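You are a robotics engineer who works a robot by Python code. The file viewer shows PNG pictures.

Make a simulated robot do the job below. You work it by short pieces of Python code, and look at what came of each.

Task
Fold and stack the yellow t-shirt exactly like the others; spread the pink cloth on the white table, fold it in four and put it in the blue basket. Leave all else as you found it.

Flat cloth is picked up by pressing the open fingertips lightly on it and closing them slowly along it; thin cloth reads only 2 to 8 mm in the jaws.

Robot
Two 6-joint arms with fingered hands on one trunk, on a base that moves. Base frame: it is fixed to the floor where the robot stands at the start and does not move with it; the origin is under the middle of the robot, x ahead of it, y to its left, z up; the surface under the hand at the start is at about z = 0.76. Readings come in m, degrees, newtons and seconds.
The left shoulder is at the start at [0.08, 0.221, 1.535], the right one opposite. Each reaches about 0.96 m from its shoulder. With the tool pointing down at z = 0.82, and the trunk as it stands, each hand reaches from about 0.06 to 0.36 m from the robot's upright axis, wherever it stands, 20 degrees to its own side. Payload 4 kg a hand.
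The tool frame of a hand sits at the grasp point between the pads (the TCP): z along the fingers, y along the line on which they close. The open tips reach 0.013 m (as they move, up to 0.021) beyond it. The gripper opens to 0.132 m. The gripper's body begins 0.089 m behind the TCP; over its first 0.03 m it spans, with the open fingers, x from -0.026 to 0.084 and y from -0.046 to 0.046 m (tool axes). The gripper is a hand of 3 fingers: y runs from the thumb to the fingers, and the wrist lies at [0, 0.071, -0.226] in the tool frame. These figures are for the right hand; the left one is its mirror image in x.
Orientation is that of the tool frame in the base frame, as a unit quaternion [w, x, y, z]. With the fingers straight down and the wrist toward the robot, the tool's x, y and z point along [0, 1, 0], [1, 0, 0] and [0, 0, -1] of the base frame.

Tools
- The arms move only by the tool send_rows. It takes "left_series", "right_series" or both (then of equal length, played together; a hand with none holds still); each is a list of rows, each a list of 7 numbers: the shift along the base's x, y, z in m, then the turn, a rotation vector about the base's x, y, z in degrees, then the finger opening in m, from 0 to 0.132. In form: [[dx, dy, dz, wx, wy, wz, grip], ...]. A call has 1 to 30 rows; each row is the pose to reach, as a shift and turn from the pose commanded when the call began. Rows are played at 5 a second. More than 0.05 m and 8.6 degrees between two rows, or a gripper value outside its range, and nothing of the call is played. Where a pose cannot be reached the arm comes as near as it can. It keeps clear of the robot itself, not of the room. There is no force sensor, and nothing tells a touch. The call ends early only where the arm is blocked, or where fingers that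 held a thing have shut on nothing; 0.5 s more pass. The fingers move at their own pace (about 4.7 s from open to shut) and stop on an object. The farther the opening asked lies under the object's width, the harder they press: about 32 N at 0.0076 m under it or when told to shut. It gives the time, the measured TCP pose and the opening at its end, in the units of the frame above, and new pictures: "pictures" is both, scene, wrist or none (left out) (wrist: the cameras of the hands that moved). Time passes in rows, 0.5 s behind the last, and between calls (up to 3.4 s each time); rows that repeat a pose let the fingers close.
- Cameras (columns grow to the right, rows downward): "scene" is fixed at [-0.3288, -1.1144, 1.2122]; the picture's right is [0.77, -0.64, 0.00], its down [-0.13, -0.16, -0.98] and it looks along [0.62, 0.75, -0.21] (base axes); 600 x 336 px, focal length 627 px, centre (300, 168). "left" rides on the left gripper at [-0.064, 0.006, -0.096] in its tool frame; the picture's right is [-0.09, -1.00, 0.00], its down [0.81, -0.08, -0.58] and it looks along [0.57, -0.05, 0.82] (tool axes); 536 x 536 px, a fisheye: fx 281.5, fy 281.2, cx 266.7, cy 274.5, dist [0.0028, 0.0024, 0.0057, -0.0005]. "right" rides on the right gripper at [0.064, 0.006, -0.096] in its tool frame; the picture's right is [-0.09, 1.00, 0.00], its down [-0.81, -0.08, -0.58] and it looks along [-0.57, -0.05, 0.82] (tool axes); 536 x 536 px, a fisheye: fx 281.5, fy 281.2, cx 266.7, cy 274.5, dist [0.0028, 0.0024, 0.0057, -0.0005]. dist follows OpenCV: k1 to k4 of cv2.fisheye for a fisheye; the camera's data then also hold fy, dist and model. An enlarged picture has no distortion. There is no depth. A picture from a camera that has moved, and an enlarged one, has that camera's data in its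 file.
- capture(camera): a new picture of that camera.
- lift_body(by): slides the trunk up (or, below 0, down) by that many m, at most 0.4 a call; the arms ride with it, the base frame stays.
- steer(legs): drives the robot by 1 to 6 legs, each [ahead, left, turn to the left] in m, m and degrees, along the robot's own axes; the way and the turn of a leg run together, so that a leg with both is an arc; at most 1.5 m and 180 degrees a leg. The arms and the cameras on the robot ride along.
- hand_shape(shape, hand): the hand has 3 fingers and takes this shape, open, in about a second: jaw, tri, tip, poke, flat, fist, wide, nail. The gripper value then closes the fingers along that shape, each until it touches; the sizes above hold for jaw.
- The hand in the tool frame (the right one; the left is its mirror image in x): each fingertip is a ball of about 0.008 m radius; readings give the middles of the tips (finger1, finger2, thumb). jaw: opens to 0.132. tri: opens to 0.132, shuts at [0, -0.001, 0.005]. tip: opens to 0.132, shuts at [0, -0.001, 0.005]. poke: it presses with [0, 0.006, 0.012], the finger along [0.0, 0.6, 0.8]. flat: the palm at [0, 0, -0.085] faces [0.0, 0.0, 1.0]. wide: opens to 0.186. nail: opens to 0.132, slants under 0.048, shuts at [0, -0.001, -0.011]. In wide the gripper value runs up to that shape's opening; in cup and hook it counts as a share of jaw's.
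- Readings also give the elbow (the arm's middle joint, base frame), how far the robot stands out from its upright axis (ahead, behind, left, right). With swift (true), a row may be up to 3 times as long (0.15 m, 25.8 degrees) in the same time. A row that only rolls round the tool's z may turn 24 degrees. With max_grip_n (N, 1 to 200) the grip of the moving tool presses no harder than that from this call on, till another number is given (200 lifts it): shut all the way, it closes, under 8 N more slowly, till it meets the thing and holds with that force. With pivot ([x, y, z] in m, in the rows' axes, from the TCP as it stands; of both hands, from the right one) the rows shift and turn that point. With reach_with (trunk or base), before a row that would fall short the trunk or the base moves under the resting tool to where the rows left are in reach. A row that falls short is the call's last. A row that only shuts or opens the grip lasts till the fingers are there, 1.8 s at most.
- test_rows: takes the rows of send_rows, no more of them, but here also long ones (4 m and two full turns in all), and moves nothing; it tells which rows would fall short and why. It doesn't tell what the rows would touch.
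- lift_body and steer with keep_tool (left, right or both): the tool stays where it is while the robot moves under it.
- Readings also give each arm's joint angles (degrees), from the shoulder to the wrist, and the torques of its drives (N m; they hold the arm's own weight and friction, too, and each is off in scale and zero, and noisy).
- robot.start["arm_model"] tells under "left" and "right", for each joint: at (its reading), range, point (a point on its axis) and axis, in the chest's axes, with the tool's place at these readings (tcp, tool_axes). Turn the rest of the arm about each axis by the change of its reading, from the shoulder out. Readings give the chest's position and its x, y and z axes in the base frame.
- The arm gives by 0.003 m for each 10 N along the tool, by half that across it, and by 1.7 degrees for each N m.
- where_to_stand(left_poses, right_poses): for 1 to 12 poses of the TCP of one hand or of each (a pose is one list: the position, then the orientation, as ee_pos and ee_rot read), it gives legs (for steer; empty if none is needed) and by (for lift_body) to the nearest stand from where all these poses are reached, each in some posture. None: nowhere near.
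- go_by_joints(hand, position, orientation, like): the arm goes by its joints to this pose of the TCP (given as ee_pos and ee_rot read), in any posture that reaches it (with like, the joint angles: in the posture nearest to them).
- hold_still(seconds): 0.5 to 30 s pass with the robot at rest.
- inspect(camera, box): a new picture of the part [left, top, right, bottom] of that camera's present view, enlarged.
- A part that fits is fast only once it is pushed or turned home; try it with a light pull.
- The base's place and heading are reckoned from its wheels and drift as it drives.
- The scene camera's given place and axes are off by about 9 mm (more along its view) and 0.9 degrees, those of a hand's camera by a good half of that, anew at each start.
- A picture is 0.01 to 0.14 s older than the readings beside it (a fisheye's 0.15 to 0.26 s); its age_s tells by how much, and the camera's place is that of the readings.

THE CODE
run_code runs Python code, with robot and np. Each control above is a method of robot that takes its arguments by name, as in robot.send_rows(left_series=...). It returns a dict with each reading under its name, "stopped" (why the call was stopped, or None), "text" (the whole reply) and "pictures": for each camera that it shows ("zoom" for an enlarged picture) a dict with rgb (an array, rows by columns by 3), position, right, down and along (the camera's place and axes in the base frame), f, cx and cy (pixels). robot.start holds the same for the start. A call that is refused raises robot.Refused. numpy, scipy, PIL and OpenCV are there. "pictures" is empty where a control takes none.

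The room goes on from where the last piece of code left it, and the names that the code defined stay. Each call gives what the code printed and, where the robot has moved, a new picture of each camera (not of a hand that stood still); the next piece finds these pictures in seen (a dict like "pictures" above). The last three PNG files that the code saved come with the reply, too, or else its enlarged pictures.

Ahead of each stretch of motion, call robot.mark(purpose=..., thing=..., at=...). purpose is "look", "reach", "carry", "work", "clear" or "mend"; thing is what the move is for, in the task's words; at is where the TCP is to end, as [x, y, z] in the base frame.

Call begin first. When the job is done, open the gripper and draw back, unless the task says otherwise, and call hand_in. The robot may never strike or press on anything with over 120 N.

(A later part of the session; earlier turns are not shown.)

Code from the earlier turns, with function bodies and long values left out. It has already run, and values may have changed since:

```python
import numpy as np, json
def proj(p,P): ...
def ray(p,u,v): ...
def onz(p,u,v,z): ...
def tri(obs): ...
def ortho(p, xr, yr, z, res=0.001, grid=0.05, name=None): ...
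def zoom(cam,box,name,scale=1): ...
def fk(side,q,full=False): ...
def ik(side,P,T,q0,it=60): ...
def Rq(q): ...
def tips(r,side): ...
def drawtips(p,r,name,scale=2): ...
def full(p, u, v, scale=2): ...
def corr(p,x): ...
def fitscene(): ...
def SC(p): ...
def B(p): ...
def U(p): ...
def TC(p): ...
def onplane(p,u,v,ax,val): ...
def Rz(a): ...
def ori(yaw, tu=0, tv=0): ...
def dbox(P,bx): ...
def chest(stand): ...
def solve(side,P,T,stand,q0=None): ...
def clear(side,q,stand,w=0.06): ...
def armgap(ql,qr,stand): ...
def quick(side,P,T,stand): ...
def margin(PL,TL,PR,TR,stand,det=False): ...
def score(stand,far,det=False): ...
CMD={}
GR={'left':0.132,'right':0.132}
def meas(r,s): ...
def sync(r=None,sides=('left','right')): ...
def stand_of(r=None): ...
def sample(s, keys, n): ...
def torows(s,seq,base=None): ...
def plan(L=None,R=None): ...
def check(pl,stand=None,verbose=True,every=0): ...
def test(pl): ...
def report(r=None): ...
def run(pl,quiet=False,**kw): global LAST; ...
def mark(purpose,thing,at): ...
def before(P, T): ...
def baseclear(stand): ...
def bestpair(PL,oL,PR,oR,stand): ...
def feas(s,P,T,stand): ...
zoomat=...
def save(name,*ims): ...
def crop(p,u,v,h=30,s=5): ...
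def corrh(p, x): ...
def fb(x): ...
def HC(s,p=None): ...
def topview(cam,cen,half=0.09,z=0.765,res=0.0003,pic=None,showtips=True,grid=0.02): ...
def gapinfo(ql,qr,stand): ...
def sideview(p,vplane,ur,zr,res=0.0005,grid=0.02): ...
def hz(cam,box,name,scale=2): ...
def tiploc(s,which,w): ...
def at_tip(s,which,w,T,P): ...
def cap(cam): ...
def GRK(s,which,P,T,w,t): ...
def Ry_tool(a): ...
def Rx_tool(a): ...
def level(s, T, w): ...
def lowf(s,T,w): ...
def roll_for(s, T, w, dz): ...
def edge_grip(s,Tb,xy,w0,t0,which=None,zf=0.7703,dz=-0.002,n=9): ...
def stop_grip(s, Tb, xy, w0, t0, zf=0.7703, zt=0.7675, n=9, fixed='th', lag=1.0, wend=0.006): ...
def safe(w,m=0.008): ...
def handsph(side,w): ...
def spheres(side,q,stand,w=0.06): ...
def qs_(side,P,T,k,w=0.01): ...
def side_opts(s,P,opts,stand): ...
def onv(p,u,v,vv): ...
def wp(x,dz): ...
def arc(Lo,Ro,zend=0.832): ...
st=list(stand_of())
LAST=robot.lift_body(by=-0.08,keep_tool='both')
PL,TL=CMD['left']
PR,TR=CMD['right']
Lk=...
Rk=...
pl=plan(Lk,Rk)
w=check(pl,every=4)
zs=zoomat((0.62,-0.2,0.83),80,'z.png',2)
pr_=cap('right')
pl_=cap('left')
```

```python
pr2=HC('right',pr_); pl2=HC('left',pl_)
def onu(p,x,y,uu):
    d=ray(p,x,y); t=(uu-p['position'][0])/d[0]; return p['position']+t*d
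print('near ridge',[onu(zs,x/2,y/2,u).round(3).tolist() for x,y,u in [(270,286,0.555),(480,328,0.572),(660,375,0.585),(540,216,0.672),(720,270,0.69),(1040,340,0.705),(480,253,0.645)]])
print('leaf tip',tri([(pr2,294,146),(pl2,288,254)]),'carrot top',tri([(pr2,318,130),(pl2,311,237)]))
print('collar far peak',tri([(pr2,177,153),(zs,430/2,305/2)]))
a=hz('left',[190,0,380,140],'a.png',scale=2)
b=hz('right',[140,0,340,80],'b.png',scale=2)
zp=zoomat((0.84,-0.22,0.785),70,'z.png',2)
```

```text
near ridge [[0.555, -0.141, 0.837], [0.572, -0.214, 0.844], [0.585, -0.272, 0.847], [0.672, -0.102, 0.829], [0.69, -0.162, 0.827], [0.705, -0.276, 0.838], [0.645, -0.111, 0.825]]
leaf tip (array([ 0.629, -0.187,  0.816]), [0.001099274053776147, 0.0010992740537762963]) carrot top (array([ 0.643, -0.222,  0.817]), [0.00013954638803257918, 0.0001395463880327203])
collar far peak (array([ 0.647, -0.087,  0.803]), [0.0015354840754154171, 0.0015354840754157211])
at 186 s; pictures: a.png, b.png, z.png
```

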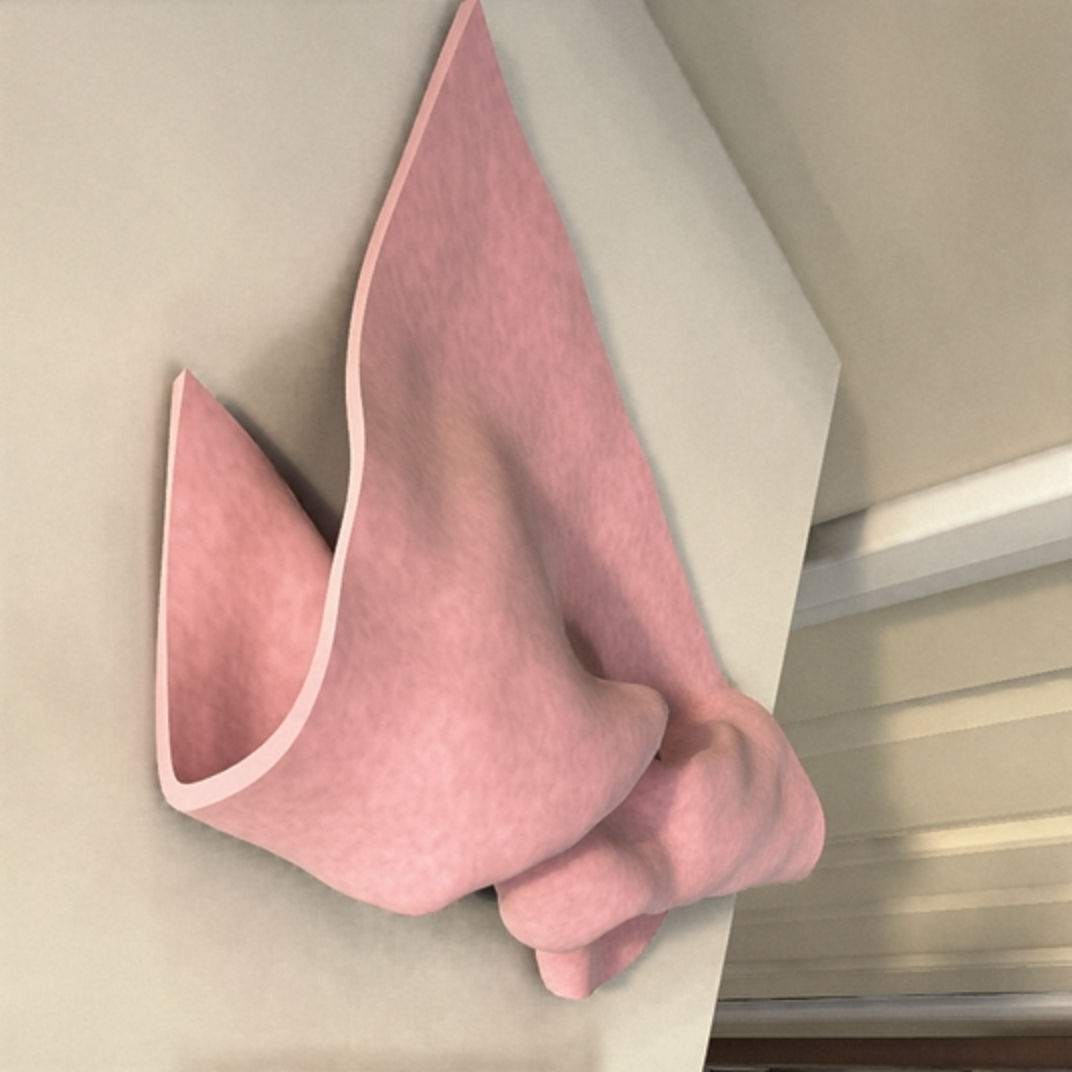

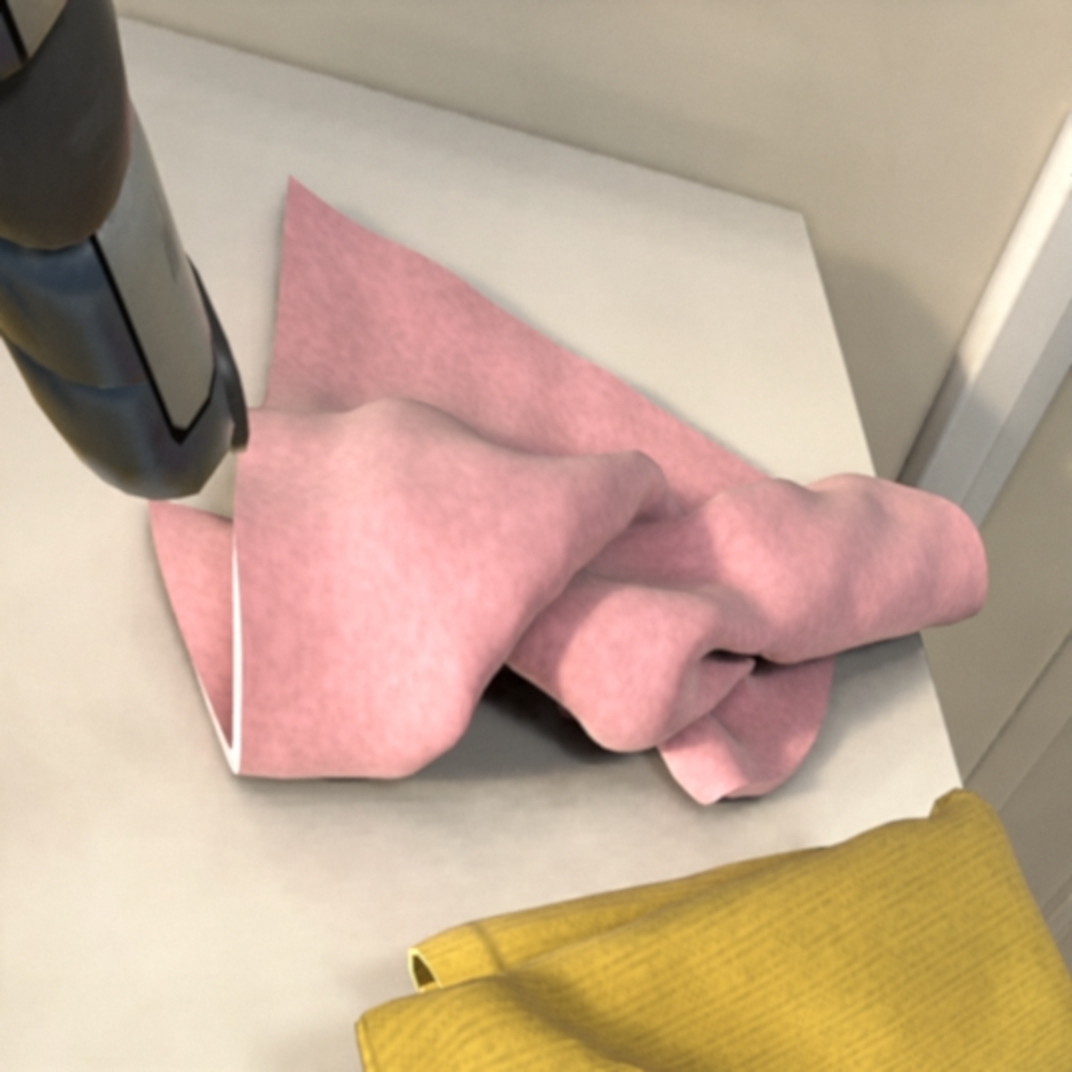

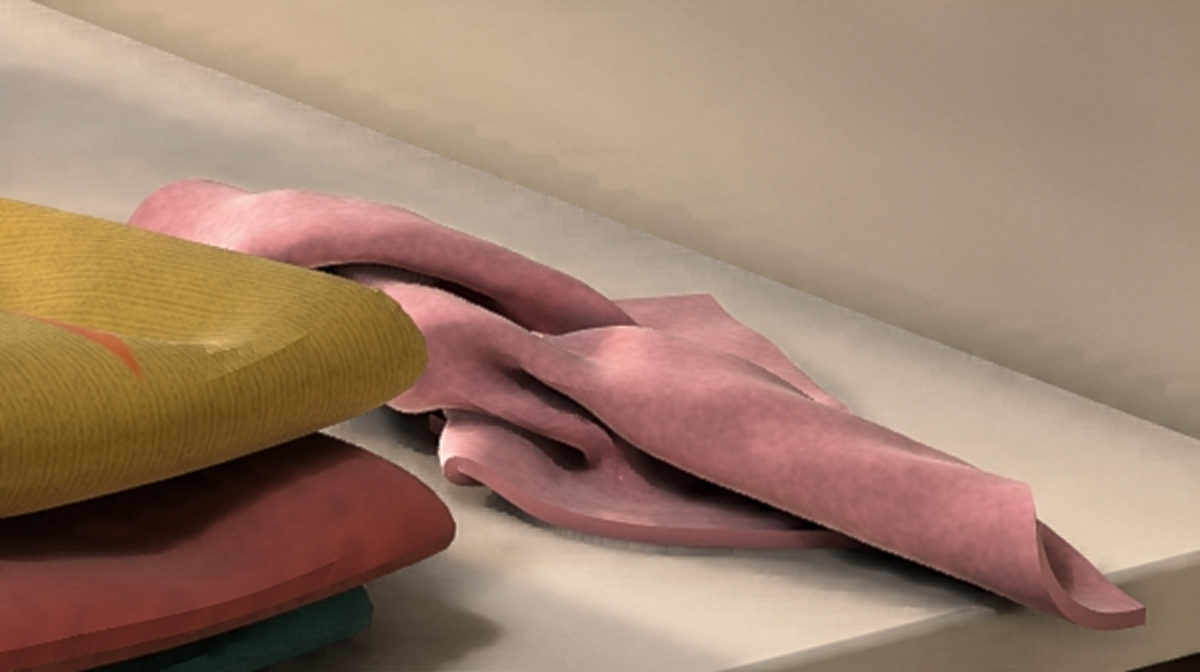

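```python
def totool(side,p,x,y,xt):
    P,T=meas(LAST,side); o=T.T@(p['position']-P); d=T.T@ray(p,x,y); t=(xt-o[0])/d[0]; return (o+t*d).round(4)
print('left f1 tip',totool('left',pl2,203,230,-0.012),'dip',totool('left',pl2,150,229,-0.022),'pip',totool('left',pl2,80,282,-0.023))
print('left th tip',totool('left',pl2,333,264,0),'ip',totool('left',pl2,372,300,-0.005),'mcp',totool('left',pl2,441,337,-0.011))
print('right f1 tip',totool('right',pr2,347,232,0.012),'dip',totool('right',pr2,398,232,0.022),'pip',totool('right',pr2,470,285,0.023))
for zt in (1.404,1.30):
  st=list(stand_of()); st[3]=zt; st=tuple(st)
  for s,P,o in [('right',(0.585,-0.26,0.815),(-97,0,35)),('right',(0.645,-0.26,0.815),(-97,0,35)),('right',(0.70,-0.25,0.815),(-97,0,35)),('right',(0.565,-0.16,0.815),(-97,0,35)),('right',(0.635,-0.29,0.81),(-97,10,30)),
              ('left',(0.585,-0.30,0.815),(97,0,-35)),('left',(0.645,-0.30,0.815),(97,0,-35)),('left',(0.70,-0.29,0.815),(97,0,-35)),('left',(0.675,-0.14,0.815),(97,0,-35))]:
    q,e=solve(s,np.array(P),ori(*o),st); print(zt,s,P,o,round(e,4),q.round(0),clear(s,q,st,0.02)['shelf'])
```

```text
left f1 tip [-0.012  0.027  0.003] dip [-0.022  0.04  -0.018] pip [-0.023  0.048 -0.05 ]
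left th tip [ 0.    -0.029  0.006] ip [-0.005 -0.036 -0.024] mcp [-0.011 -0.051 -0.048]
right f1 tip [0.012 0.029 0.006] dip [ 0.022  0.041 -0.015] pip [ 0.023  0.049 -0.047]
1.404 right (0.585, -0.26, 0.815) (-97, 0, 35) 0.0241 [  38.   19.    0.   60.   66. -115.   72.] 0.186
1.404 right (0.645, -0.26, 0.815) (-97, 0, 35) 0.0 [  34.   30.    0.   43.   65. -112.   68.] 0.153
1.404 right (0.7, -0.25, 0.815) (-97, 0, 35) 0.0069 [  30.   50.    0.    5.   62. -101.   53.] 0.099
1.404 right (0.565, -0.16, 0.815) (-97, 0, 35) 0.0 [  29.    6.    0.   77.   71. -112.   81.] 0.189
1.404 right (0.635, -0.29, 0.81) (-97, 10, 30) 0.0 [  39.   23.    0.   55.   64. -112.   62.] 0.176
1.404 left (0.585, -0.3, 0.815) (97, 0, -35) 0.0 [ -47.   38.    0.   28.  -83.   37. -106.] 0.174
1.404 left (0.645, -0.3, 0.815) (97, 0, -35) 0.0258 [-43.  42.   0.  24.  96. -38.  73.] 0.134
1.404 left (0.7, -0.29, 0.815) (97, 0, -35) 0.0501 [-40.  42.   0.  26.  91. -39.  77.] 0.105
1.404 left (0.675, -0.14, 0.815) (97, 0, -35) 0.0 [-28.  29.   0.  44. -97.  55. -96.] 0.123
1.3 right (0.585, -0.26, 0.815) (-97, 0, 35) 0.0653 [  39.   17.    0.   81.   77. -115.   93.] 0.183
1.3 right (0.645, -0.26, 0.815) (-97, 0, 35) 0.032 [  34.   25.    0.   69.   75. -115.   90.] 0.151
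1.3 right (0.7, -0.25, 0.815) (-97, 0, 35) 0.0 [  30.   33.    0.   56.   73. -115.   85.] 0.131
1.3 right (0.565, -0.16, 0.815) (-97, 0, 35) 0.011 [  29.    5.    0.   96.   78. -115.   99.] 0.189
1.3 right (0.635, -0.29, 0.81) (-97, 10, 30) 0.026 [  39.   20.    0.   77.   72. -115.   81.] 0.174
1.3 left (0.585, -0.3, 0.815) (97, 0, -35) 0.0001 [-47.  29.   0.  62.  65. -41. 114.] 0.174
1.3 left (0.645, -0.3, 0.815) (97, 0, -35) 0.0001 [-43.  39.   0.  46.  74. -42. 102.] 0.136
1.3 left (0.7, -0.29, 0.815) (97, 0, -35) 0.0002 [-39.  56.   0.  13.  90. -44.  79.] 0.106
1.3 left (0.675, -0.14, 0.815) (97, 0, -35) 0.0001 [-28.  24.   0.  70.  70. -60. 108.] 0.123
at 186 s; pictures: none, as the robot has not moved
```

```python
wP=0.07
TP=level('right',Rz(11)@ori(-90,68,0),wP)
def padpose(xy,z,T=TP,w=wP): return at_tip('right','f2',w,T,(xy[0],xy[1],z))
P1=padpose((0.607,-0.283),0.820)
print(P1.round(3),[(P1+TP@tiploc('right',k,wP)).round(3).tolist() for k in('f1','f2','th')])
Rk=[(8,P1+[-0.012,0.03,0.07],Rz(5)@ori(-90,58,-3),wP),(11,P1+[0,0,0.035],TP,wP),(15,P1,TP,wP),(16,P1,TP,wP)]
Lk=[(11,(0.60,0.12,0.98),ori(95,20,-15),0.06)]
pl=plan(Lk,Rk); w=check(pl,every=4)
P2=padpose((0.712,-0.262),0.819)
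print(P2.round(3),[(P2+TP@tiploc('right',k,wP)).round(3).tolist() for k in('f1','f2','th')], solve('right',P2,TP,stand_of()))
```

```text
[ 0.611 -0.239  0.828] [[0.616, -0.281, 0.842], [0.607, -0.283, 0.82], [0.618, -0.196, 0.822]]
1 [-18.   9.   0.  83.  85. -61.  86.] [-22. -21.   0. 130.   1. -75. 107.]
5 [-14.   2.   0. 103.  66. -68. 100.] [ 14. -25.   0. 126.  43. -72.  55.]
9 [-10.  -4.   0. 121.  51. -82. 108.] [ 35. -19.   0. 109.  66. -80.  20.]
13 [ -9.  -4.   0. 124.  49. -84. 108.] [ 35. -19.   0.  97.  73. -68.   4.]
16 [ -9.  -4.   0. 124.  49. -84. 108.] [ 35. -18.   0.  94.  74. -67.   2.]
16 rows {'l_err': (-0.0, 16), 'l_step': (-0.027, 6), 'l_turn': (-4.17, 6), 'l_dq': (-5.857, 5), 'l_lim': (23.178, 11), 'l_shelf': (0.071, 6), 'r_err': (-0.0, 16), 'r_step': (-0.022, 6), 'r_turn': (-6.915, 5), 'r_dq': (-16.257, 4), 'r_lim': (16.674, 3), 'gap': (0.07, 1)}
[ 0.716 -0.218  0.827] [[0.721, -0.26, 0.841], [0.712, -0.262, 0.819], [0.723, -0.175, 0.821]] (array([ 20.809,  -5.864,   0.   ,  83.055,  73.962, -54.453,   7.579]), np.float64(0.00016090422847298528))
at 186 s; pictures: none, as the robot has not moved
```

```python
if safe(w):
    mark('work','yellow t-shirt',P1); run(pl)
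zs=zoomat((0.62,-0.2,0.83),80,'z.png',2)
```

```text
left pos [0.6309, 0.048, 0.9484] off [ 30.9 -72.  -31.6] mm 13.3 deg grip 0.0492 tipz [0.9306, 0.9249, 0.9621] q [-13.3, 0.1, 0.0, 108.6, 61.5, -71.5, 103.3] tau [-0.21, 10.21, -1.06, 7.7, 0.48, 0.56, 0.01]
right pos [0.5764, -0.1617, 0.9096] off [-34.1  77.3  81.4] mm 21.8 deg grip 0.0614 tipz [0.9207, 0.9035, 0.9006] q [16.1, -24.7, 0.0, 125.3, 44.9, -73.4, 51.9] tau [-1.04, 1.02, 0.57, 7.51, 0.36, 0.63, 0.05]
t 187.4 stopped None stand [ 0.118  0.078 -0.3    1.404]
at 187 s; pictures: scene, right, left, z.png
```

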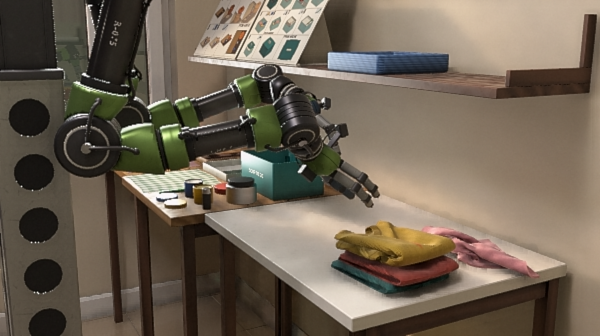

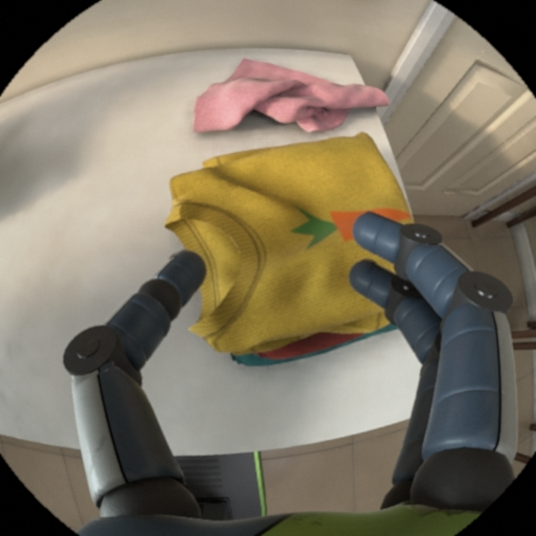

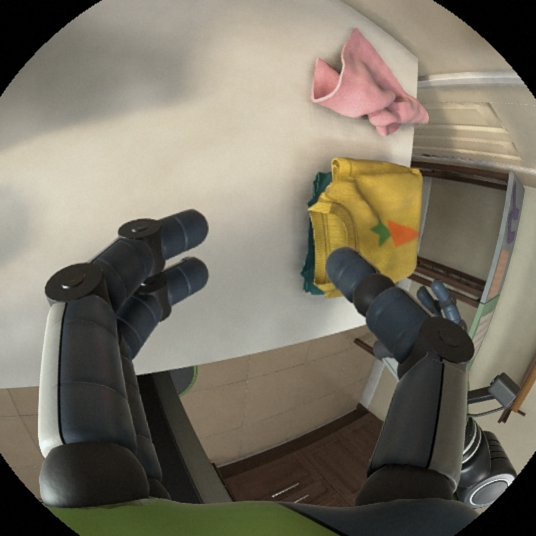

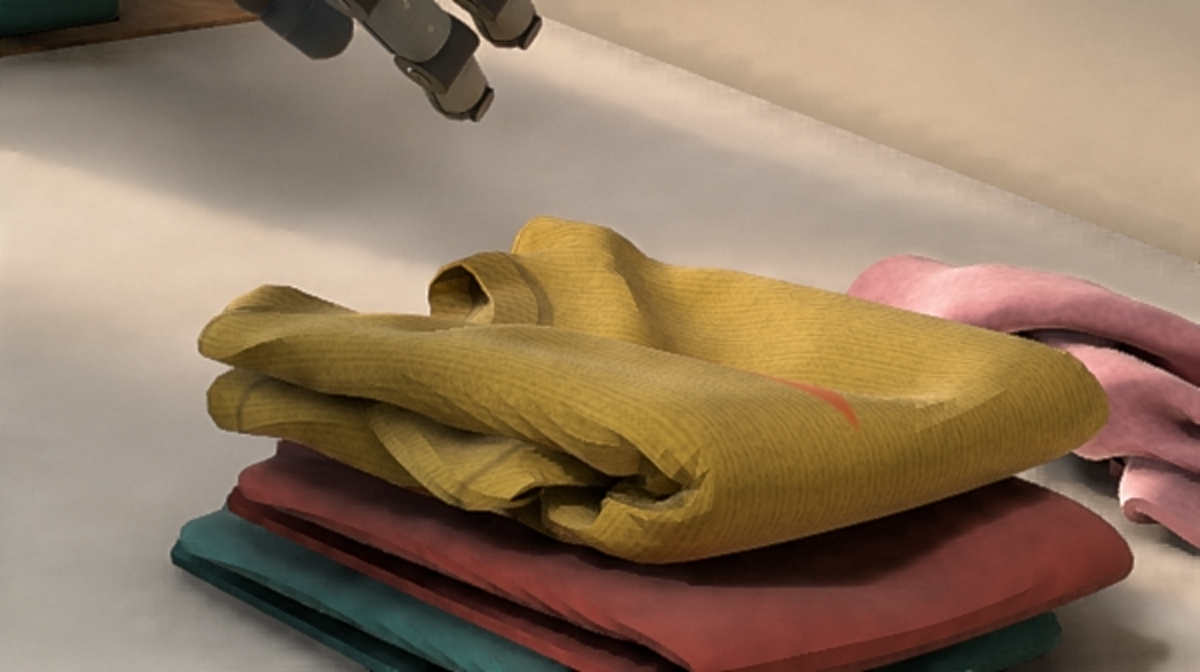

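```python
print(LAST['text'])
```

```text
time_s: 187.4
left_ee_pos: [0.6279, -0.0776, 0.9484]
left_ee_rot: [0.114, 0.046, 0.957, -0.261]
left_grip_width: 0.0492
left_shape: jaw
left_fingertips: [[-0.0114, 0.0337, 0.0049], [0.0121, 0.033, 0.0053], [-0.0002, -0.0343, 0.0037]]
left_joint angles: [-13.3, 0.1, 0.0, 108.6, 61.5, -71.5, 103.3]
left_joint torques: [-0.21, 10.21, -1.06, 7.7, 0.48, 0.56, 0.01]
left_elbow: [0.288, 0.24, 1.029]
right_ee_pos: [0.5331, -0.2724, 0.9096]
right_ee_rot: [0.116, 0.912, -0.075, 0.387]
right_grip_width: 0.0614
right_shape: jaw
right_fingertips: [[0.0117, 0.0388, 0.0049], [-0.0121, 0.0389, 0.0049], [0.0, -0.0402, 0.0042]]
right_joint angles: [16.1, -24.7, 0.0, 125.3, 44.9, -73.4, 51.9]
right_joint torques: [-1.04, 1.02, 0.57, 7.51, 0.36, 0.63, 0.05]
right_elbow: [0.057, -0.12, 1.047]
right hand out of reach, approached as far as the arm can: row 6 (row 6: the arm would meet the robot's body; short by 0.018 m and 5.0 degrees)
left joints allow a turn about the tool's z of: [70.0, -50.0]
right joints allow a turn about the tool's z of: [0.0, -300.0]
trunk travel left (down, up): [-0.657, 0.183]
robot x, y, heading: [0.1313, 0.0527, -11.7]
stands out: [0.56, 0.29, 0.31, 0.35]
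chest position: [0.132, 0.0551, 1.404]
chest axes: [[0.9799, -0.1994, -0.0012], [0.1994, 0.9799, 0.0002], [0.0011, -0.0004, 1.0]]
at 187 s; pictures: none, as the robot has not moved
```

```python
sync(); GR['left']=0.05; GR['right']=0.063
for yo,tu in ((11,68),(0,68),(-12,68),(-12,58),(-25,68)):
    TP=level('right',Rz(yo)@ori(-90,tu,0),wP)
    P1=padpose((0.607,-0.283),0.820,TP)
    Rk=[(5,P1+[-0.005,0.012,0.05],TP,wP),(10,P1,TP,wP)]
    pl=plan(None,Rk); print(yo,tu,P1.round(3),(P1+TP@tiploc('right','th',wP)).round(3)); w=check(pl,every=3); test(pl)
```

```text
11 68 [ 0.611 -0.239  0.828] [ 0.618 -0.196  0.822]
1 [-13.  -0.   0. 109.  62. -72. 103.] [ 17. -25.   0. 124.  47. -71.  48.]
4 [-13.  -0.   0. 109.  62. -72. 103.] [ 31. -23.   0. 109.  68. -67.  15.]
7 [-13.  -0.   0. 109.  62. -72. 103.] [ 34. -20.   0. 100.  72. -68.   6.]
10 [-13.  -0.   0. 109.  62. -72. 103.] [ 35. -18.   0.  94.  74. -67.   2.]
10 rows {'r_err': (-0.0, 10), 'r_step': (-0.021, 3), 'r_turn': (-6.461, 3), 'r_dq': (-12.356, 3), 'r_lim': (23.234, 1), 'gap': (0.126, 1)}
right hand would fall short: row 1, 2, 3, 4, 5, 6, 7, 8, 9, 10 (row 1: the arm would meet the robot's body; short by 0.007 m and 2.0 degrees; another posture of the arm reaches the last pose; with reach_with the robot looks for a place from which the rows are in reach)
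right fingertips at the last pose, as now bent (base frame): [[0.549, -0.393, 0.842], [0.54, -0.393, 0.82], [0.566, -0.318, 0.822]]
0 68 [ 0.619 -0.24   0.828] [ 0.634 -0.2    0.822]
1 [-13.  -0.   0. 109.  62. -72. 103.] [ 16. -25.   0. 124.  46. -70.  50.]
4 [-13.  -0.   0. 109.  62. -72. 103.] [ 22. -25.   0. 110.  65. -50.  23.]
7 [-13.  -0.   0. 109.  62. -72. 103.] [ 25. -23.   0. 102.  72. -48.  13.]
10 [-13.  -0.   0. 109.  62. -72. 103.] [ 25. -21.   0.  96.  76. -48.   7.]
10 rows {'r_err': (-0.0, 10), 'r_step': (-0.023, 3), 'r_turn': (-7.258, 3), 'r_dq': (-9.91, 4), 'r_lim': (23.107, 1), 'gap': (0.124, 1)}
right hand would fall short: row 1, 2, 3, 4, 5, 6, 7, 8, 9, 10 (row 1: the arm would meet the robot's body; short by 0.008 m and 3.0 degrees; another posture of the arm reaches the last pose; with reach_with the robot looks for a place from which the rows are in reach)
right fingertips at the last pose, as now bent (base frame): [[0.55, -0.395, 0.842], [0.541, -0.394, 0.82], [0.581, -0.324, 0.822]]
-12 68 [ 0.627 -0.244  0.828] [ 0.651 -0.207  0.822]
1 [-13.  -0.   0. 109.  62. -72. 103.] [ 15. -25.   0. 124.  45. -68.  51.]
4 [-13.  -0.   0. 109.  62. -72. 103.] [ 11. -25.   0. 111.  53. -31.  40.]
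7 [-13.  -0.   0. 109.  62. -72. 103.] [ 13. -23.   0. 102.  66. -27.  26.]
10 [-13.  -0.   0. 109.  62. -72. 103.] [ 14. -21.   0.  96.  74. -26.  17.]
10 rows {'r_err': (-0.0, 10), 'r_step': (-0.025, 3), 'r_turn': (-9.407, 3), 'r_dq': (-13.882, 3), 'r_lim': (22.983, 1), 'gap': (0.123, 1)}
right hand would fall short: row 1, 2, 3, 4, 5, 6, 7, 8, 9, 10 (row 1: the arm would meet the robot's body; short by 0.007 m and 3.0 degrees; another posture of the arm reaches the last pose; with reach_with the robot looks for a place from which the rows are in reach)
right fingertips at the last pose, as now bent (base frame): [[0.55, -0.398, 0.842], [0.542, -0.394, 0.82], [0.595, -0.335, 0.822]]
-12 58 [ 0.626 -0.243  0.828] [ 0.646 -0.204  0.821]
1 [-13.  -0.   0. 109.  62. -72. 103.] [ 15. -25.   0. 124.  45. -70.  52.]
4 [-13.  -0.   0. 109.  62. -72. 103.] [ 15. -23.   0. 115.  46. -47.  51.]
7 [-13.  -0.   0. 109.  62. -72. 103.] [ 17. -21.   0. 107.  51. -43.  44.]
10 [-13.  -0.   0. 109.  62. -72. 103.] [ 18. -20.   0. 102.  56. -41.  38.]
10 rows {'r_err': (-0.0, 10), 'r_step': (-0.025, 3), 'r_turn': (-6.7, 3), 'r_dq': (-8.603, 3), 'r_lim': (22.863, 1), 'gap': (0.123, 1)}
right hand would fall short: row 1, 2, 3, 4, 5, 6, 7, 8, 9, 10 (row 1: the arm would meet the robot's body; short by 0.006 m and 2.0 degrees; another posture of the arm reaches the last pose; with reach_with the robot looks for a place from which the rows are in reach)
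right fingertips at the last pose, as now bent (base frame): [[0.553, -0.399, 0.84], [0.541, -0.394, 0.819], [0.591, -0.331, 0.821]]
-25 68 [ 0.636 -0.249  0.828] [ 0.667 -0.219  0.822]
1 [-13.  -0.   0. 109.  62. -72. 103.] [ 14. -26.   0. 124.  44. -67.  53.]
4 [-13.  -0.   0. 109.  62. -72. 103.] [  1. -23.   0. 109.  13. -19.  85.]
7 [-13.  -0.   0. 109.  62. -72. 103.] [  2. -20.   0. 100.   8. -11.  91.]
10 [-13.  -0.   0. 109.  62. -72. 103.] [  3. -18.   0.  94.  22.  -7.  76.]
10 rows {'r_err': (-0.0, 10), 'r_step': (-0.028, 3), 'r_turn': (-12.467, 3), 'r_dq': (-19.201, 4), 'r_lim': (22.861, 1), 'gap': (0.122, 1)}
every row is in reach
right fingertips at the last pose, as now bent (base frame): [[0.55, -0.4, 0.842], [0.542, -0.395, 0.82], [0.607, -0.349, 0.822]]
at 187 s; pictures: scene
```

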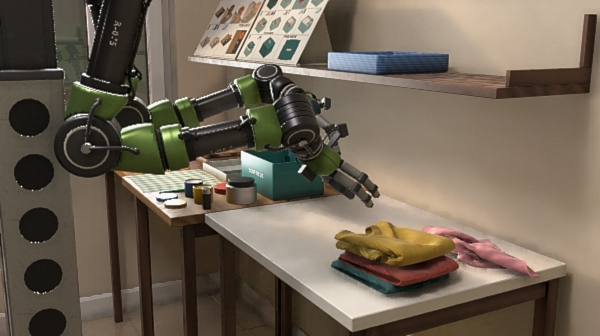

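```python
wP=0.10
TP=level('right',Rz(-68)@ori(-90,75,0),wP)
P1=at_tip('right','f2',wP,TP,(0.596,-0.290,0.821))
print(P1.round(3),[(P1+TP@tiploc('right',k,wP)).round(3).tolist() for k in('f1','f2','th')],'palm',[(P1+TP@np.array(p)).round(3).tolist() for p in[(-0.028,0.046,-0.089),(-0.028,-0.046,-0.089),(-0.028,0.046,-0.138),(0,0.071,-0.226)]])
Rk=[(12,P1+[-0.004,0.008,0.058],TP,wP),(18,P1,TP,wP),(19,P1,TP,wP)]
Lk=[(10,(0.60,0.15,0.99),ori(95,20,-10),0.05)]
pl=plan(Lk,Rk); w=check(pl,every=3); test(pl)
print(min(min((P+T@tiploc('right',k,g))[2] for k in('f2','th')) for P,T,g in pl['right'][:12]))
```

```text
[ 0.654 -0.281  0.83 ] [[0.598, -0.296, 0.844], [0.596, -0.29, 0.821], [0.713, -0.278, 0.825]] palm [[0.597, -0.194, 0.828], [0.688, -0.183, 0.822], [0.592, -0.147, 0.84], [0.562, -0.072, 0.891]]
1 [-13.  -0.   0. 109.  61. -72. 103.] [ 14. -25.   0. 125.  44. -71.  53.]
4 [-11.  -2.   0. 116.  55. -78. 107.] [  3. -26.   0. 122.  25. -45.  74.]
7 [ -8.  -3.   0. 123.  49. -86. 109.] [-11. -18.   0. 109. -41. -36. 143.]
10 [ -7.  -3.   0. 127.  46. -90. 109.] [-14.  -5.   0.  90. -73. -51. 172.]
13 [ -7.  -3.   0. 127.  46. -90. 109.] [-13.   0.   0.  81. -79. -54. 172.]
16 [ -7.  -3.   0. 127.  46. -90. 109.] [-12.   3.   0.  71. -84. -53. 172.]
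19 [ -7.  -3.   0. 127.  46. -90. 109.] [-12.   4.   0.  67. -87. -53. 172.]
19 rows {'l_err': (-0.0, 19), 'l_step': (-0.017, 5), 'l_turn': (-2.699, 6), 'l_dq': (-2.712, 5), 'l_lim': (20.447, 19), 'l_shelf': (0.069, 3), 'r_err': (-0.15, 18), 'r_step': (-0.016, 7), 'r_turn': (-10.204, 7), 'r_dq': (-25.898, 6), 'r_lim': (0.0, 10), 'gap': (0.123, 1)}
right hand would fall short: row 10, 11, 12, 13, 14, 15, 16, 17, 18, 19 (row 10: joint 6 at its end (1 is at the shoulder); short by 0.007 m and 5.0 degrees; another posture of the arm reaches the last pose; with reach_with the robot looks for a place from which the rows are in reach)
left fingertips at the last pose, as now bent (base frame): [[0.635, 0.058, 0.983], [0.613, 0.059, 0.974], [0.614, -0.006, 0.993]]
right fingertips at the last pose, as now bent (base frame): [[0.547, -0.409, 0.843], [0.546, -0.403, 0.82], [0.625, -0.412, 0.826]]
0.879
at 187 s; pictures: scene
```

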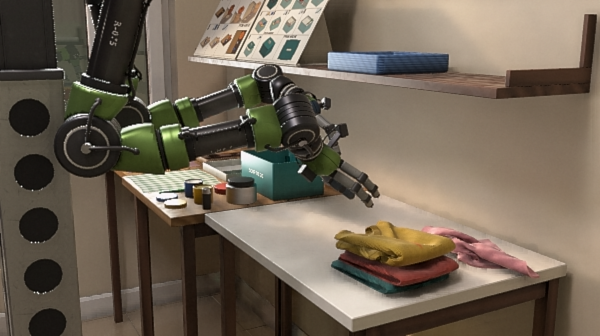

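```python
for yo,tu in ((-35,72),(-42,72),(-50,72),(-42,65),(-50,65),(-58,62)):
    wP=0.09
    TP=level('right',Rz(yo)@ori(-90,tu,0),wP)
    P1=at_tip('right','f2',wP,TP,(0.598,-0.290,0.821))
    Rk=[(11,P1+[-0.004,0.008,0.058],TP,wP),(17,P1,TP,wP),(21,P1+[-0.016,-0.02,0],TP,wP)]
    pl=plan(None,Rk); print(yo,tu,'th',(P1+TP@tiploc('right','th',wP)).round(3)); w=check(pl,every=7)
    print(robot.test_rows(right_series=torows('right',pl['right']))['text'].split('\n')[0])
```

```text
-35 72 th [ 0.682 -0.223  0.824]
1 [-13.  -0.   0. 109.  62. -72. 103.] [ 15. -25.   0. 125.  44. -71.  53.]
8 [-13.  -0.   0. 109.  62. -72. 103.] [ -3. -23.   0. 110. -11. -18. 110.]
15 [-13.  -0.   0. 109.  62. -72. 103.] [ -4. -16.   0.  93. -76. -13. 172.]
21 [-13.  -0.   0. 109.  62. -72. 103.] [  1. -18.   0.  92. -87.  -8. 172.]
21 rows {'r_err': (-0.082, 21), 'r_step': (-0.014, 6), 'r_turn': (-7.011, 6), 'r_dq': (-22.658, 9), 'r_lim': (0.0, 15), 'gap': (0.121, 1)}
right hand would fall short: row 16, 17, 18, 19 (row 16: joint 6 at its end (1 is at the shoulder); short by 0.01 m and 0.0 degrees; another posture of the arm reaches the last pose; with reach_with the robot looks for a place from which the rows are in reach)
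-42 72 th [ 0.69  -0.234  0.824]
1 [-13.  -0.   0. 109.  62. -72. 103.] [ 15. -25.   0. 125.  44. -71.  53.]
8 [-13.  -0.   0. 109.  62. -72. 103.] [ -6. -21.   0. 108. -33. -23. 134.]
15 [-13.  -0.   0. 109.  62. -72. 103.] [ -7. -13.   0.  90. -79. -23. 172.]
21 [-13.  -0.   0. 109.  62. -72. 103.] [ -3. -15.   0.  89. -85. -19. 172.]
21 rows {'r_err': (-0.089, 17), 'r_step': (-0.014, 7), 'r_turn': (-7.843, 6), 'r_dq': (-24.298, 8), 'r_lim': (0.0, 13), 'gap': (0.121, 1)}
right hand would fall short: row 15, 16, 17, 18, 19, 20, 21 (row 15: joint 6 at its end (1 is at the shoulder); short by 0.015 m and 1.0 degrees; another posture of the arm reaches the last pose; with reach_with the robot looks for a place from which the rows are in reach)
-50 72 th [ 0.697 -0.247  0.824]
1 [-13.  -0.   0. 109.  62. -72. 103.] [ 15. -25.   0. 125.  44. -71.  53.]
8 [-13.  -0.   0. 109.  62. -72. 103.] [ -9. -18.   0. 106. -47. -30. 149.]
15 [-13.  -0.   0. 109.  62. -72. 103.] [-10.  -9.   0.  86. -79. -33. 172.]
21 [-13.  -0.   0. 109.  62. -72. 103.] [ -6. -11.   0.  85. -83. -29. 172.]
21 rows {'r_err': (-0.099, 17), 'r_step': (-0.015, 7), 'r_turn': (-8.821, 6), 'r_dq': (-25.414, 7), 'r_lim': (0.0, 11), 'gap': (0.106, 11)}
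right hand would fall short: row 13, 14, 15, 16, 17, 18, 19, 20, 21 (row 13: joint 6 at its end (1 is at the shoulder); short by 0.013 m and 1.0 degrees; another posture of the arm reaches the last pose; with reach_with the robot looks for a place from which the rows are in reach)
-42 65 th [ 0.687 -0.229  0.822]
1 [-13.  -0.   0. 109.  62. -72. 103.] [ 15. -25.   0. 125.  44. -71.  53.]
8 [-13.  -0.   0. 109.  62. -72. 103.] [ -3. -21.   0. 112. -12. -27. 116.]
15 [-13.  -0.   0. 109.  62. -72. 103.] [ -4. -15.   0.  96. -47. -20. 154.]
21 [-13.  -0.   0. 109.  62. -72. 103.] [  1. -17.   0.  95. -44. -15. 149.]
21 rows {'r_err': (-0.0, 21), 'r_step': (-0.014, 7), 'r_turn': (-7.161, 6), 'r_dq': (-17.066, 8), 'r_lim': (14.386, 17), 'gap': (0.121, 1)}
every row is in reach
-50 65 th [ 0.695 -0.242  0.822]
1 [-13.  -0.   0. 109.  62. -72. 103.] [ 15. -25.   0. 125.  44. -71.  53.]
8 [-13.  -0.   0. 109.  62. -72. 103.] [ -6. -18.   0. 110. -28. -31. 134.]
15 [-13.  -0.   0. 109.  62. -72. 103.] [ -7. -11.   0.  93. -59. -29. 168.]
21 [-13.  -0.   0. 109.  62. -72. 103.] [ -2. -13.   0.  92. -60. -24. 168.]
21 rows {'r_err': (-0.0, 21), 'r_step': (-0.015, 7), 'r_turn': (-8.182, 6), 'r_dq': (-19.686, 7), 'r_lim': (0.285, 17), 'gap': (0.115, 10)}
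every row is in reach
-58 62 th [ 0.7   -0.255  0.822]
1 [-13.  -0.   0. 109.  62. -72. 103.] [ 15. -25.   0. 125.  44. -71.  53.]
8 [-13.  -0.   0. 109.  62. -72. 103.] [ -7. -15.   0. 109. -33. -38. 142.]
15 [-13.  -0.   0. 109.  62. -72. 103.] [ -7.  -8.   0.  91. -57. -37. 170.]
21 [-13.  -0.   0. 109.  62. -72. 103.] [ -3. -10.   0.  91. -57. -32. 170.]
21 rows {'r_err': (-0.006, 17), 'r_step': (-0.016, 6), 'r_turn': (-9.006, 6), 'r_dq': (-19.58, 7), 'r_lim': (0.0, 16), 'gap': (0.101, 11)}
every row is in reach
at 187 s; pictures: scene
```

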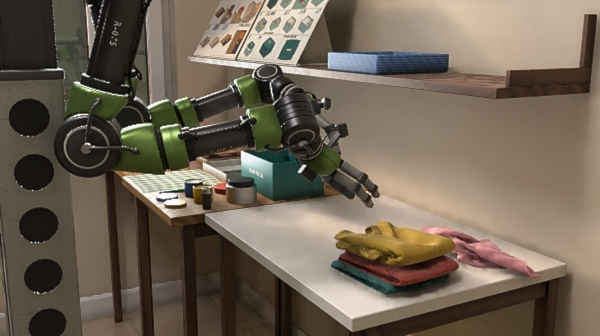

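```python
def ok(pl):
    n=len(next(iter(pl.values()))); idx=sorted(set(np.linspace(0,n-1,min(n,30)).round().astype(int)))
    t=robot.test_rows(**{s+'_series':[torows(s,pl[s])[i] for i in idx] for s in pl})['text']
    if 'every row is in reach' not in t: print('TEST',t.split('fingertips')[0]); return False
    return True
_run0=run
def run(pl,quiet=False,**kw):
    r=_run0(pl,quiet=quiet,**kw)
    for l in r['text'].split('\n'):
        if 'out of reach' in l or 'blocked' in l or 'shut on' in l: print('!!',l)
    return r
wP=0.09
TP=level('right',Rz(-47)@ori(-90,64,0),wP)
P0=at_tip('right','f2',wP,TP,(0.580,-0.215,0.822)); P1=at_tip('right','f2',wP,TP,(0.600,-0.286,0.821))
print((P0+TP@tiploc('right','th',wP)).round(3),(P1+TP@tiploc('right','th',wP)).round(3))
Rk=[(9,P0+[0,0.003,0.055],TP,wP),(14,P0,TP,wP),(15,P0,TP,wP),(19,(P0+P1)/2+[0,0.008,0.045],TP,wP),(21,P1+[0,0.002,0.038],TP,wP),(26,P1,TP,wP)]
Lk=[(10,(0.60,0.15,0.99),ori(95,20,-10),0.05)]
pl=plan(Lk,Rk); w=check(pl,every=4)
if safe(w) and ok(pl):
    mark('work','yellow t-shirt',P1); run(pl)
    zs=zoomat((0.62,-0.2,0.83),80,'z.png',2)
```

```text
[ 0.674 -0.162  0.823] [ 0.694 -0.233  0.822]
1 [-13.  -0.   0. 109.  61. -72. 103.] [ 14. -25.   0. 125.  44. -70.  54.]
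5 [-10.  -2.   0. 118.  53. -81. 108.] [-10. -24.   0. 118.  -5. -34. 110.]
9 [ -7.  -3.   0. 126.  46. -89. 109.] [-21. -14.   0. 103. -56. -42. 167.]
13 [ -7.  -3.   0. 127.  46. -90. 109.] [-20. -13.   0.  93. -64. -38. 172.]
17 [ -7.  -3.   0. 127.  46. -90. 109.] [-18. -13.   0.  97. -60. -37. 172.]
21 [ -7.  -3.   0. 127.  46. -90. 109.] [ -6. -13.   0.  99. -47. -29. 155.]
25 [ -7.  -3.   0. 127.  46. -90. 109.] [ -6. -12.   0.  92. -55. -25. 164.]
26 [ -7.  -3.   0. 127.  46. -90. 109.] [ -5. -12.   0.  91. -56. -25. 165.]
26 rows {'l_err': (-0.0, 26), 'l_step': (-0.017, 5), 'l_turn': (-2.699, 6), 'l_dq': (-2.712, 5), 'l_lim': (20.447, 26), 'l_shelf': (0.069, 3), 'r_err': (-0.037, 14), 'r_step': (-0.024, 20), 'r_turn': (-9.419, 5), 'r_dq': (-25.493, 6), 'r_lim': (0.0, 12), 'gap': (0.121, 1)}
NOT RUN ['r_err', 'r_turn']
at 187 s; pictures: none, as the robot has not moved
```

```python
T0p=level('right',Rz(-36)@ori(-90,60,0),wP); TP=level('right',Rz(-47)@ori(-90,62,0),wP)
P0=at_tip('right','f2',wP,T0p,(0.583,-0.222,0.822)); P1=at_tip('right','f2',wP,TP,(0.600,-0.286,0.821))
print((P0+T0p@tiploc('right','th',wP)).round(3),(P1+TP@tiploc('right','th',wP)).round(3))
Rk=[(9,P0+[0,0.003,0.055],T0p,wP),(14,P0,T0p,wP),(15,P0,T0p,wP),(19,(P0+P1)/2+[0,0.008,0.045],None,wP),(21,P1+[0,0.002,0.038],TP,wP),(26,P1,TP,wP)]
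Rk[3]=(19,Rk[3][1],level('right',Rz(-42)@ori(-90,61,0),wP),wP)
pl=plan(Lk,Rk); w=check(pl,every=4)
if safe(w) and ok(pl):
    mark('work','yellow t-shirt',P1); run(pl)
    zs=zoomat((0.62,-0.2,0.83),80,'z.png',2)
```

```text
[ 0.663 -0.15   0.823] [ 0.693 -0.232  0.822]
1 [-13.  -0.   0. 109.  61. -72. 103.] [ 14. -25.   0. 125.  44. -71.  53.]
5 [-10.  -2.   0. 118.  53. -81. 108.] [ -3. -25.   0. 120.  17. -38.  87.]
9 [ -7.  -3.   0. 126.  46. -89. 109.] [-14. -20.   0. 110. -31. -31. 140.]
13 [ -7.  -3.   0. 127.  46. -90. 109.] [-13. -18.   0. 100. -39. -24. 149.]
17 [ -7.  -3.   0. 127.  46. -90. 109.] [-13. -18.   0. 103. -38. -27. 148.]
21 [ -7.  -3.   0. 127.  46. -90. 109.] [ -5. -13.   0. 100. -40. -29. 149.]
25 [ -7.  -3.   0. 127.  46. -90. 109.] [ -5. -12.   0.  94. -47. -25. 157.]
26 [ -7.  -3.   0. 127.  46. -90. 109.] [ -5. -12.   0.  93. -48. -24. 158.]
26 rows {'l_err': (-0.0, 26), 'l_step': (-0.017, 5), 'l_turn': (-2.699, 6), 'l_dq': (-2.712, 5), 'l_lim': (20.447, 26), 'l_shelf': (0.069, 3), 'r_err': (-0.0, 26), 'r_step': (-0.025, 20), 'r_turn': (-7.319, 5), 'r_dq': (-18.436, 6), 'r_lim': (13.783, 26), 'gap': (0.122, 1)}
left pos [0.6, 0.1496, 0.9905] off [-0.  -0.4  0.5] mm 0.3 deg grip 0.0492 tipz [0.983, 0.9751, 0.9939] q [-7.6, -3.0, 0.0, 126.7, 45.5, -89.7, 109.5] tau [0.21, 7.79, -0.9, 6.75, 0.21, 0.58, 0.0]
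right pos [0.6455, -0.2574, 0.8286] off [-0.5  0.4 -0.3] mm 0.7 deg grip 0.0914 tipz [0.842, 0.8213, 0.8214] q [-3.7, -12.3, 0.0, 93.6, -46.2, -24.1, 155.5] tau [-0.17, 4.33, 0.55, 6.9, -0.34, 0.58, 0.07]
t 193.1 stopped None stand [ 0.118  0.078 -0.3    1.404]
at 193 s; pictures: scene, right, left, z.png
```

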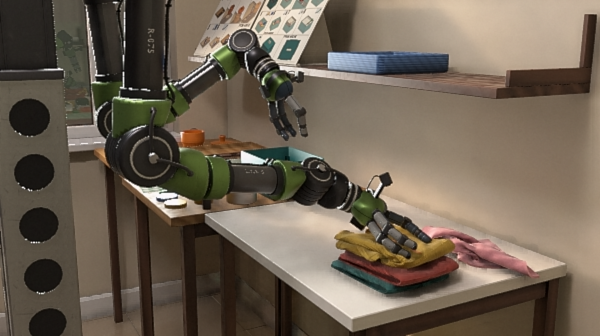

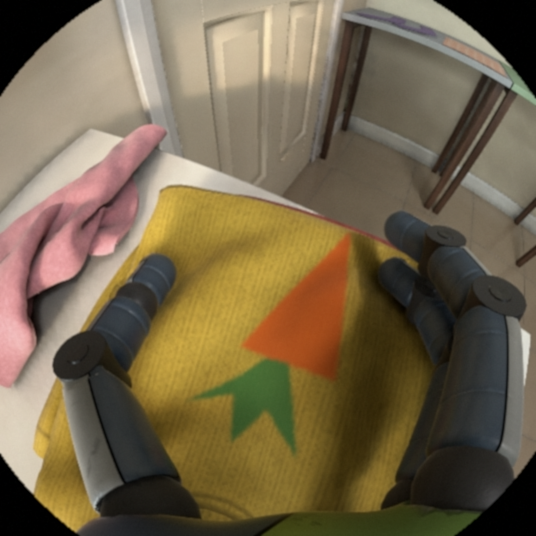

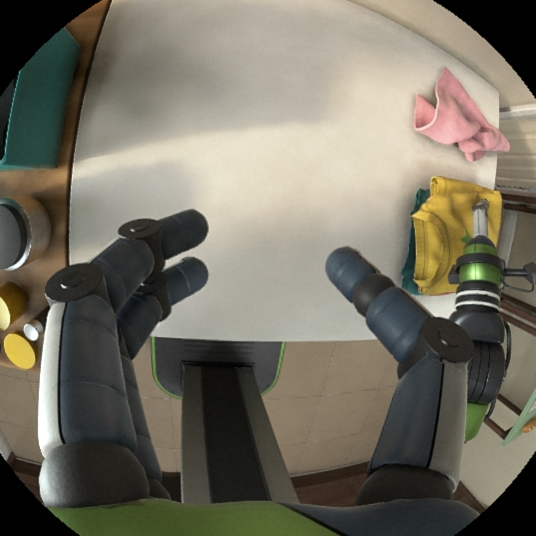

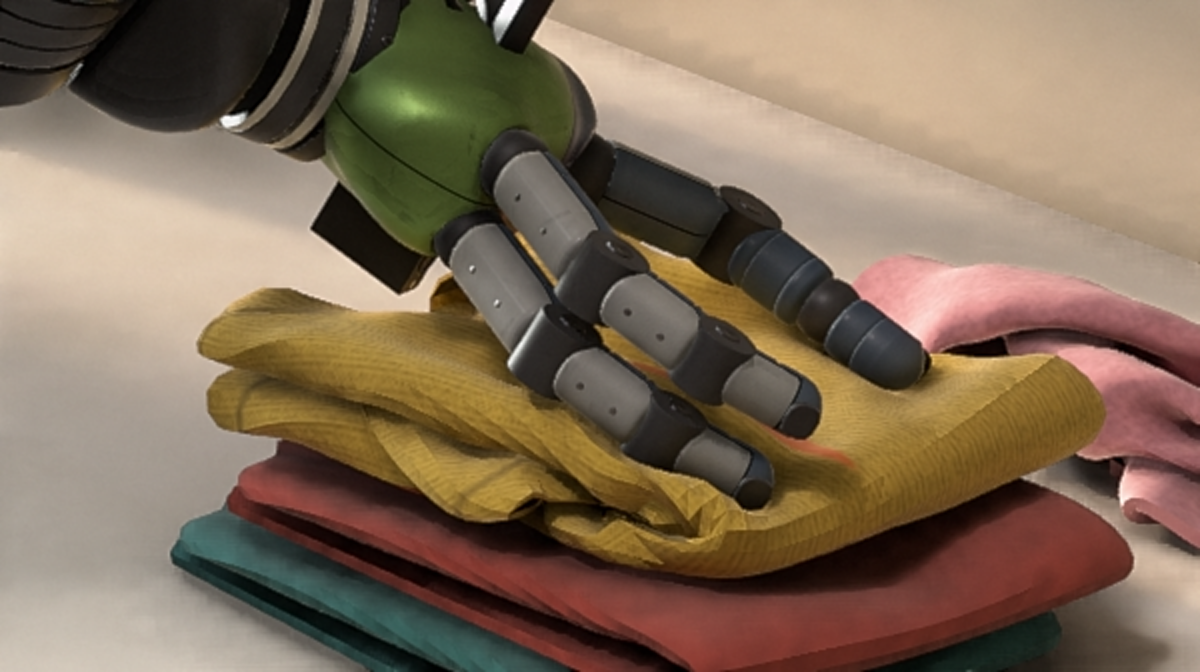

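```python
zs_before=zs
P1b=P1+[-0.012,-0.016,-0.003]
pl=plan(None,[(1,P1+[0,0,-0.002],TP,wP),(7,P1b,TP,wP)]); w=check(pl)
if safe(w) and ok(pl):
    mark('work','yellow t-shirt',P1b); run(pl)
    zs=zoomat((0.62,-0.2,0.83),80,'z.png',2)
```

```text
7 rows {'r_err': (-0.0, 7), 'r_step': (-0.005, 4), 'r_turn': (-0.0, 1), 'r_dq': (-3.375, 1), 'r_lim': (13.125, 1), 'gap': (0.21, 1)}
left pos [0.6, 0.1498, 0.9905] off [ 0.  -0.2  0.5] mm 0.3 deg grip 0.0492 tipz [0.983, 0.9751, 0.9939] q [-7.6, -3.0, 0.0, 126.7, 45.5, -89.7, 109.5] tau [0.31, 8.03, -0.77, 6.8, 0.21, 0.6, -0.02]
right pos [0.6341, -0.2727, 0.8258] off [ 0.1  1.  -0.1] mm 0.4 deg grip 0.0845 tipz [0.8387, 0.8183, 0.8191] q [-0.9, -13.9, 0.0, 94.5, -43.6, -21.9, 152.5] tau [-0.37, 2.77, 0.58, 6.88, -0.45, 0.31, 0.13]
t 195.1 stopped None stand [ 0.118  0.078 -0.3    1.404]
at 195 s; pictures: scene, right, z.png
```

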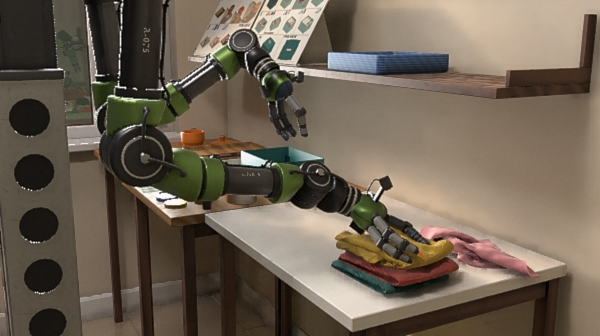

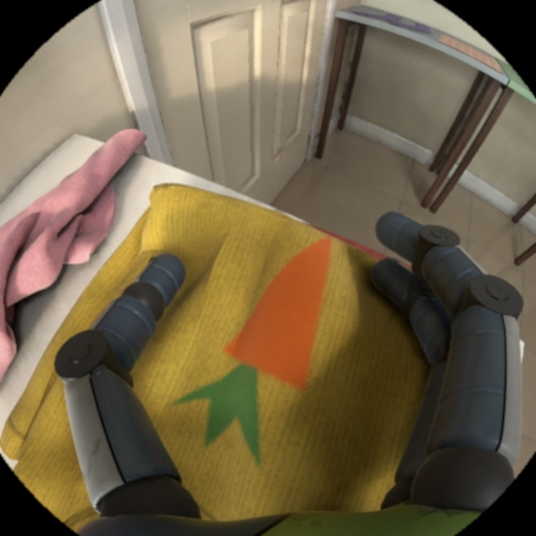

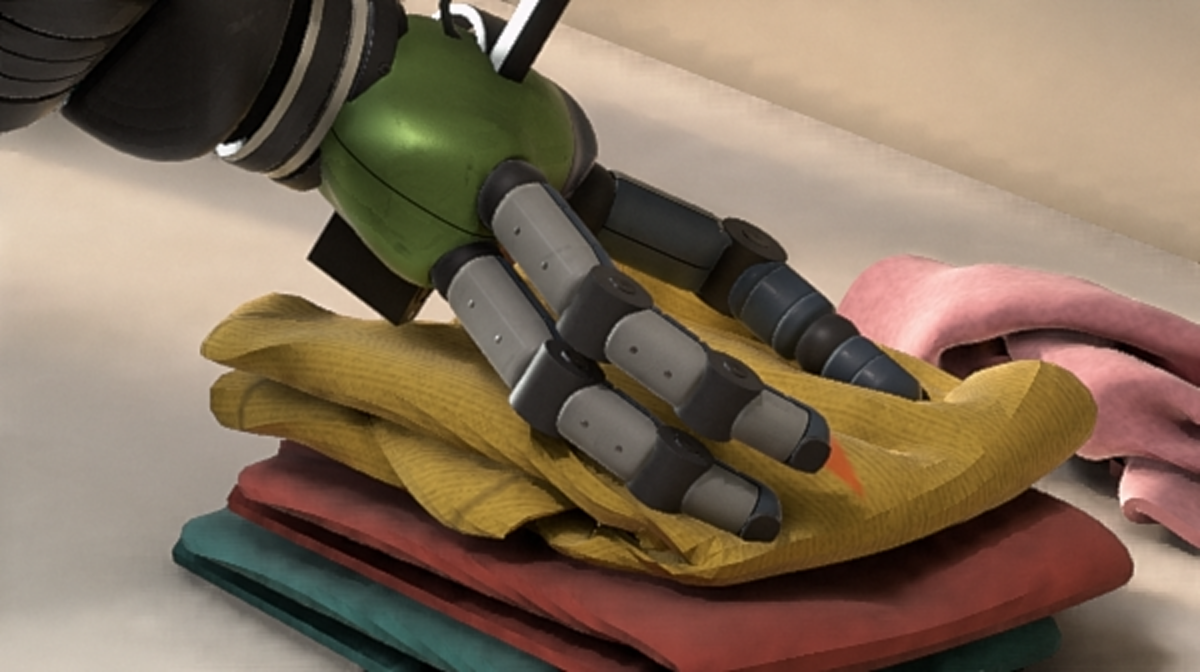

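```python
Rk=[(2,P1b+[0.002,0.003,0.012],TP,wP),(5,P1b+[0.003,0.005,0.05],TP,0.085),(13,(0.65,-0.215,0.945),ori(-102,38,0),0.06)]
pl=plan(None,Rk); w=check(pl,every=3)
if safe(w) and ok(pl):
    mark('clear','yellow t-shirt',Rk[-1][1]); run(pl)
    zs=zoomat((0.62,-0.2,0.83),80,'z.png',2)
    pr_=cap('right'); pl_=cap('left')
    save('t.png',topview('right',(0.62,-0.21),half=(0.13,0.15),z=0.82,res=0.0004,pic=pr_,showtips=False),topview('right',(0.62,-0.21),half=(0.13,0.15),z=0.79,res=0.0004,pic=pr_,showtips=False))
```

```text
1 [ -7.  -3.   0. 127.  46. -90. 109.] [ -2. -14.   0.  95. -44. -22. 153.]
4 [ -7.  -3.   0. 127.  46. -90. 109.] [ -2. -15.   0. 101. -37. -27. 146.]
7 [ -7.  -3.   0. 127.  46. -90. 109.] [  2. -17.   0. 111.  -8. -32. 117.]
10 [ -7.  -3.   0. 127.  46. -90. 109.] [ 18. -13.   0. 119.  41. -65.  76.]
13 [ -7.  -3.   0. 127.  46. -90. 109.] [ 25.  -6.   0. 116.  54. -87.  72.]
13 rows {'r_err': (-0.0, 13), 'r_step': (-0.015, 8), 'r_turn': (-10.174, 9), 'r_dq': (-21.517, 8), 'r_lim': (18.526, 1), 'gap': (0.21, 5)}
NOT RUN ['r_turn']
at 195 s; pictures: none, as the robot has not moved
```

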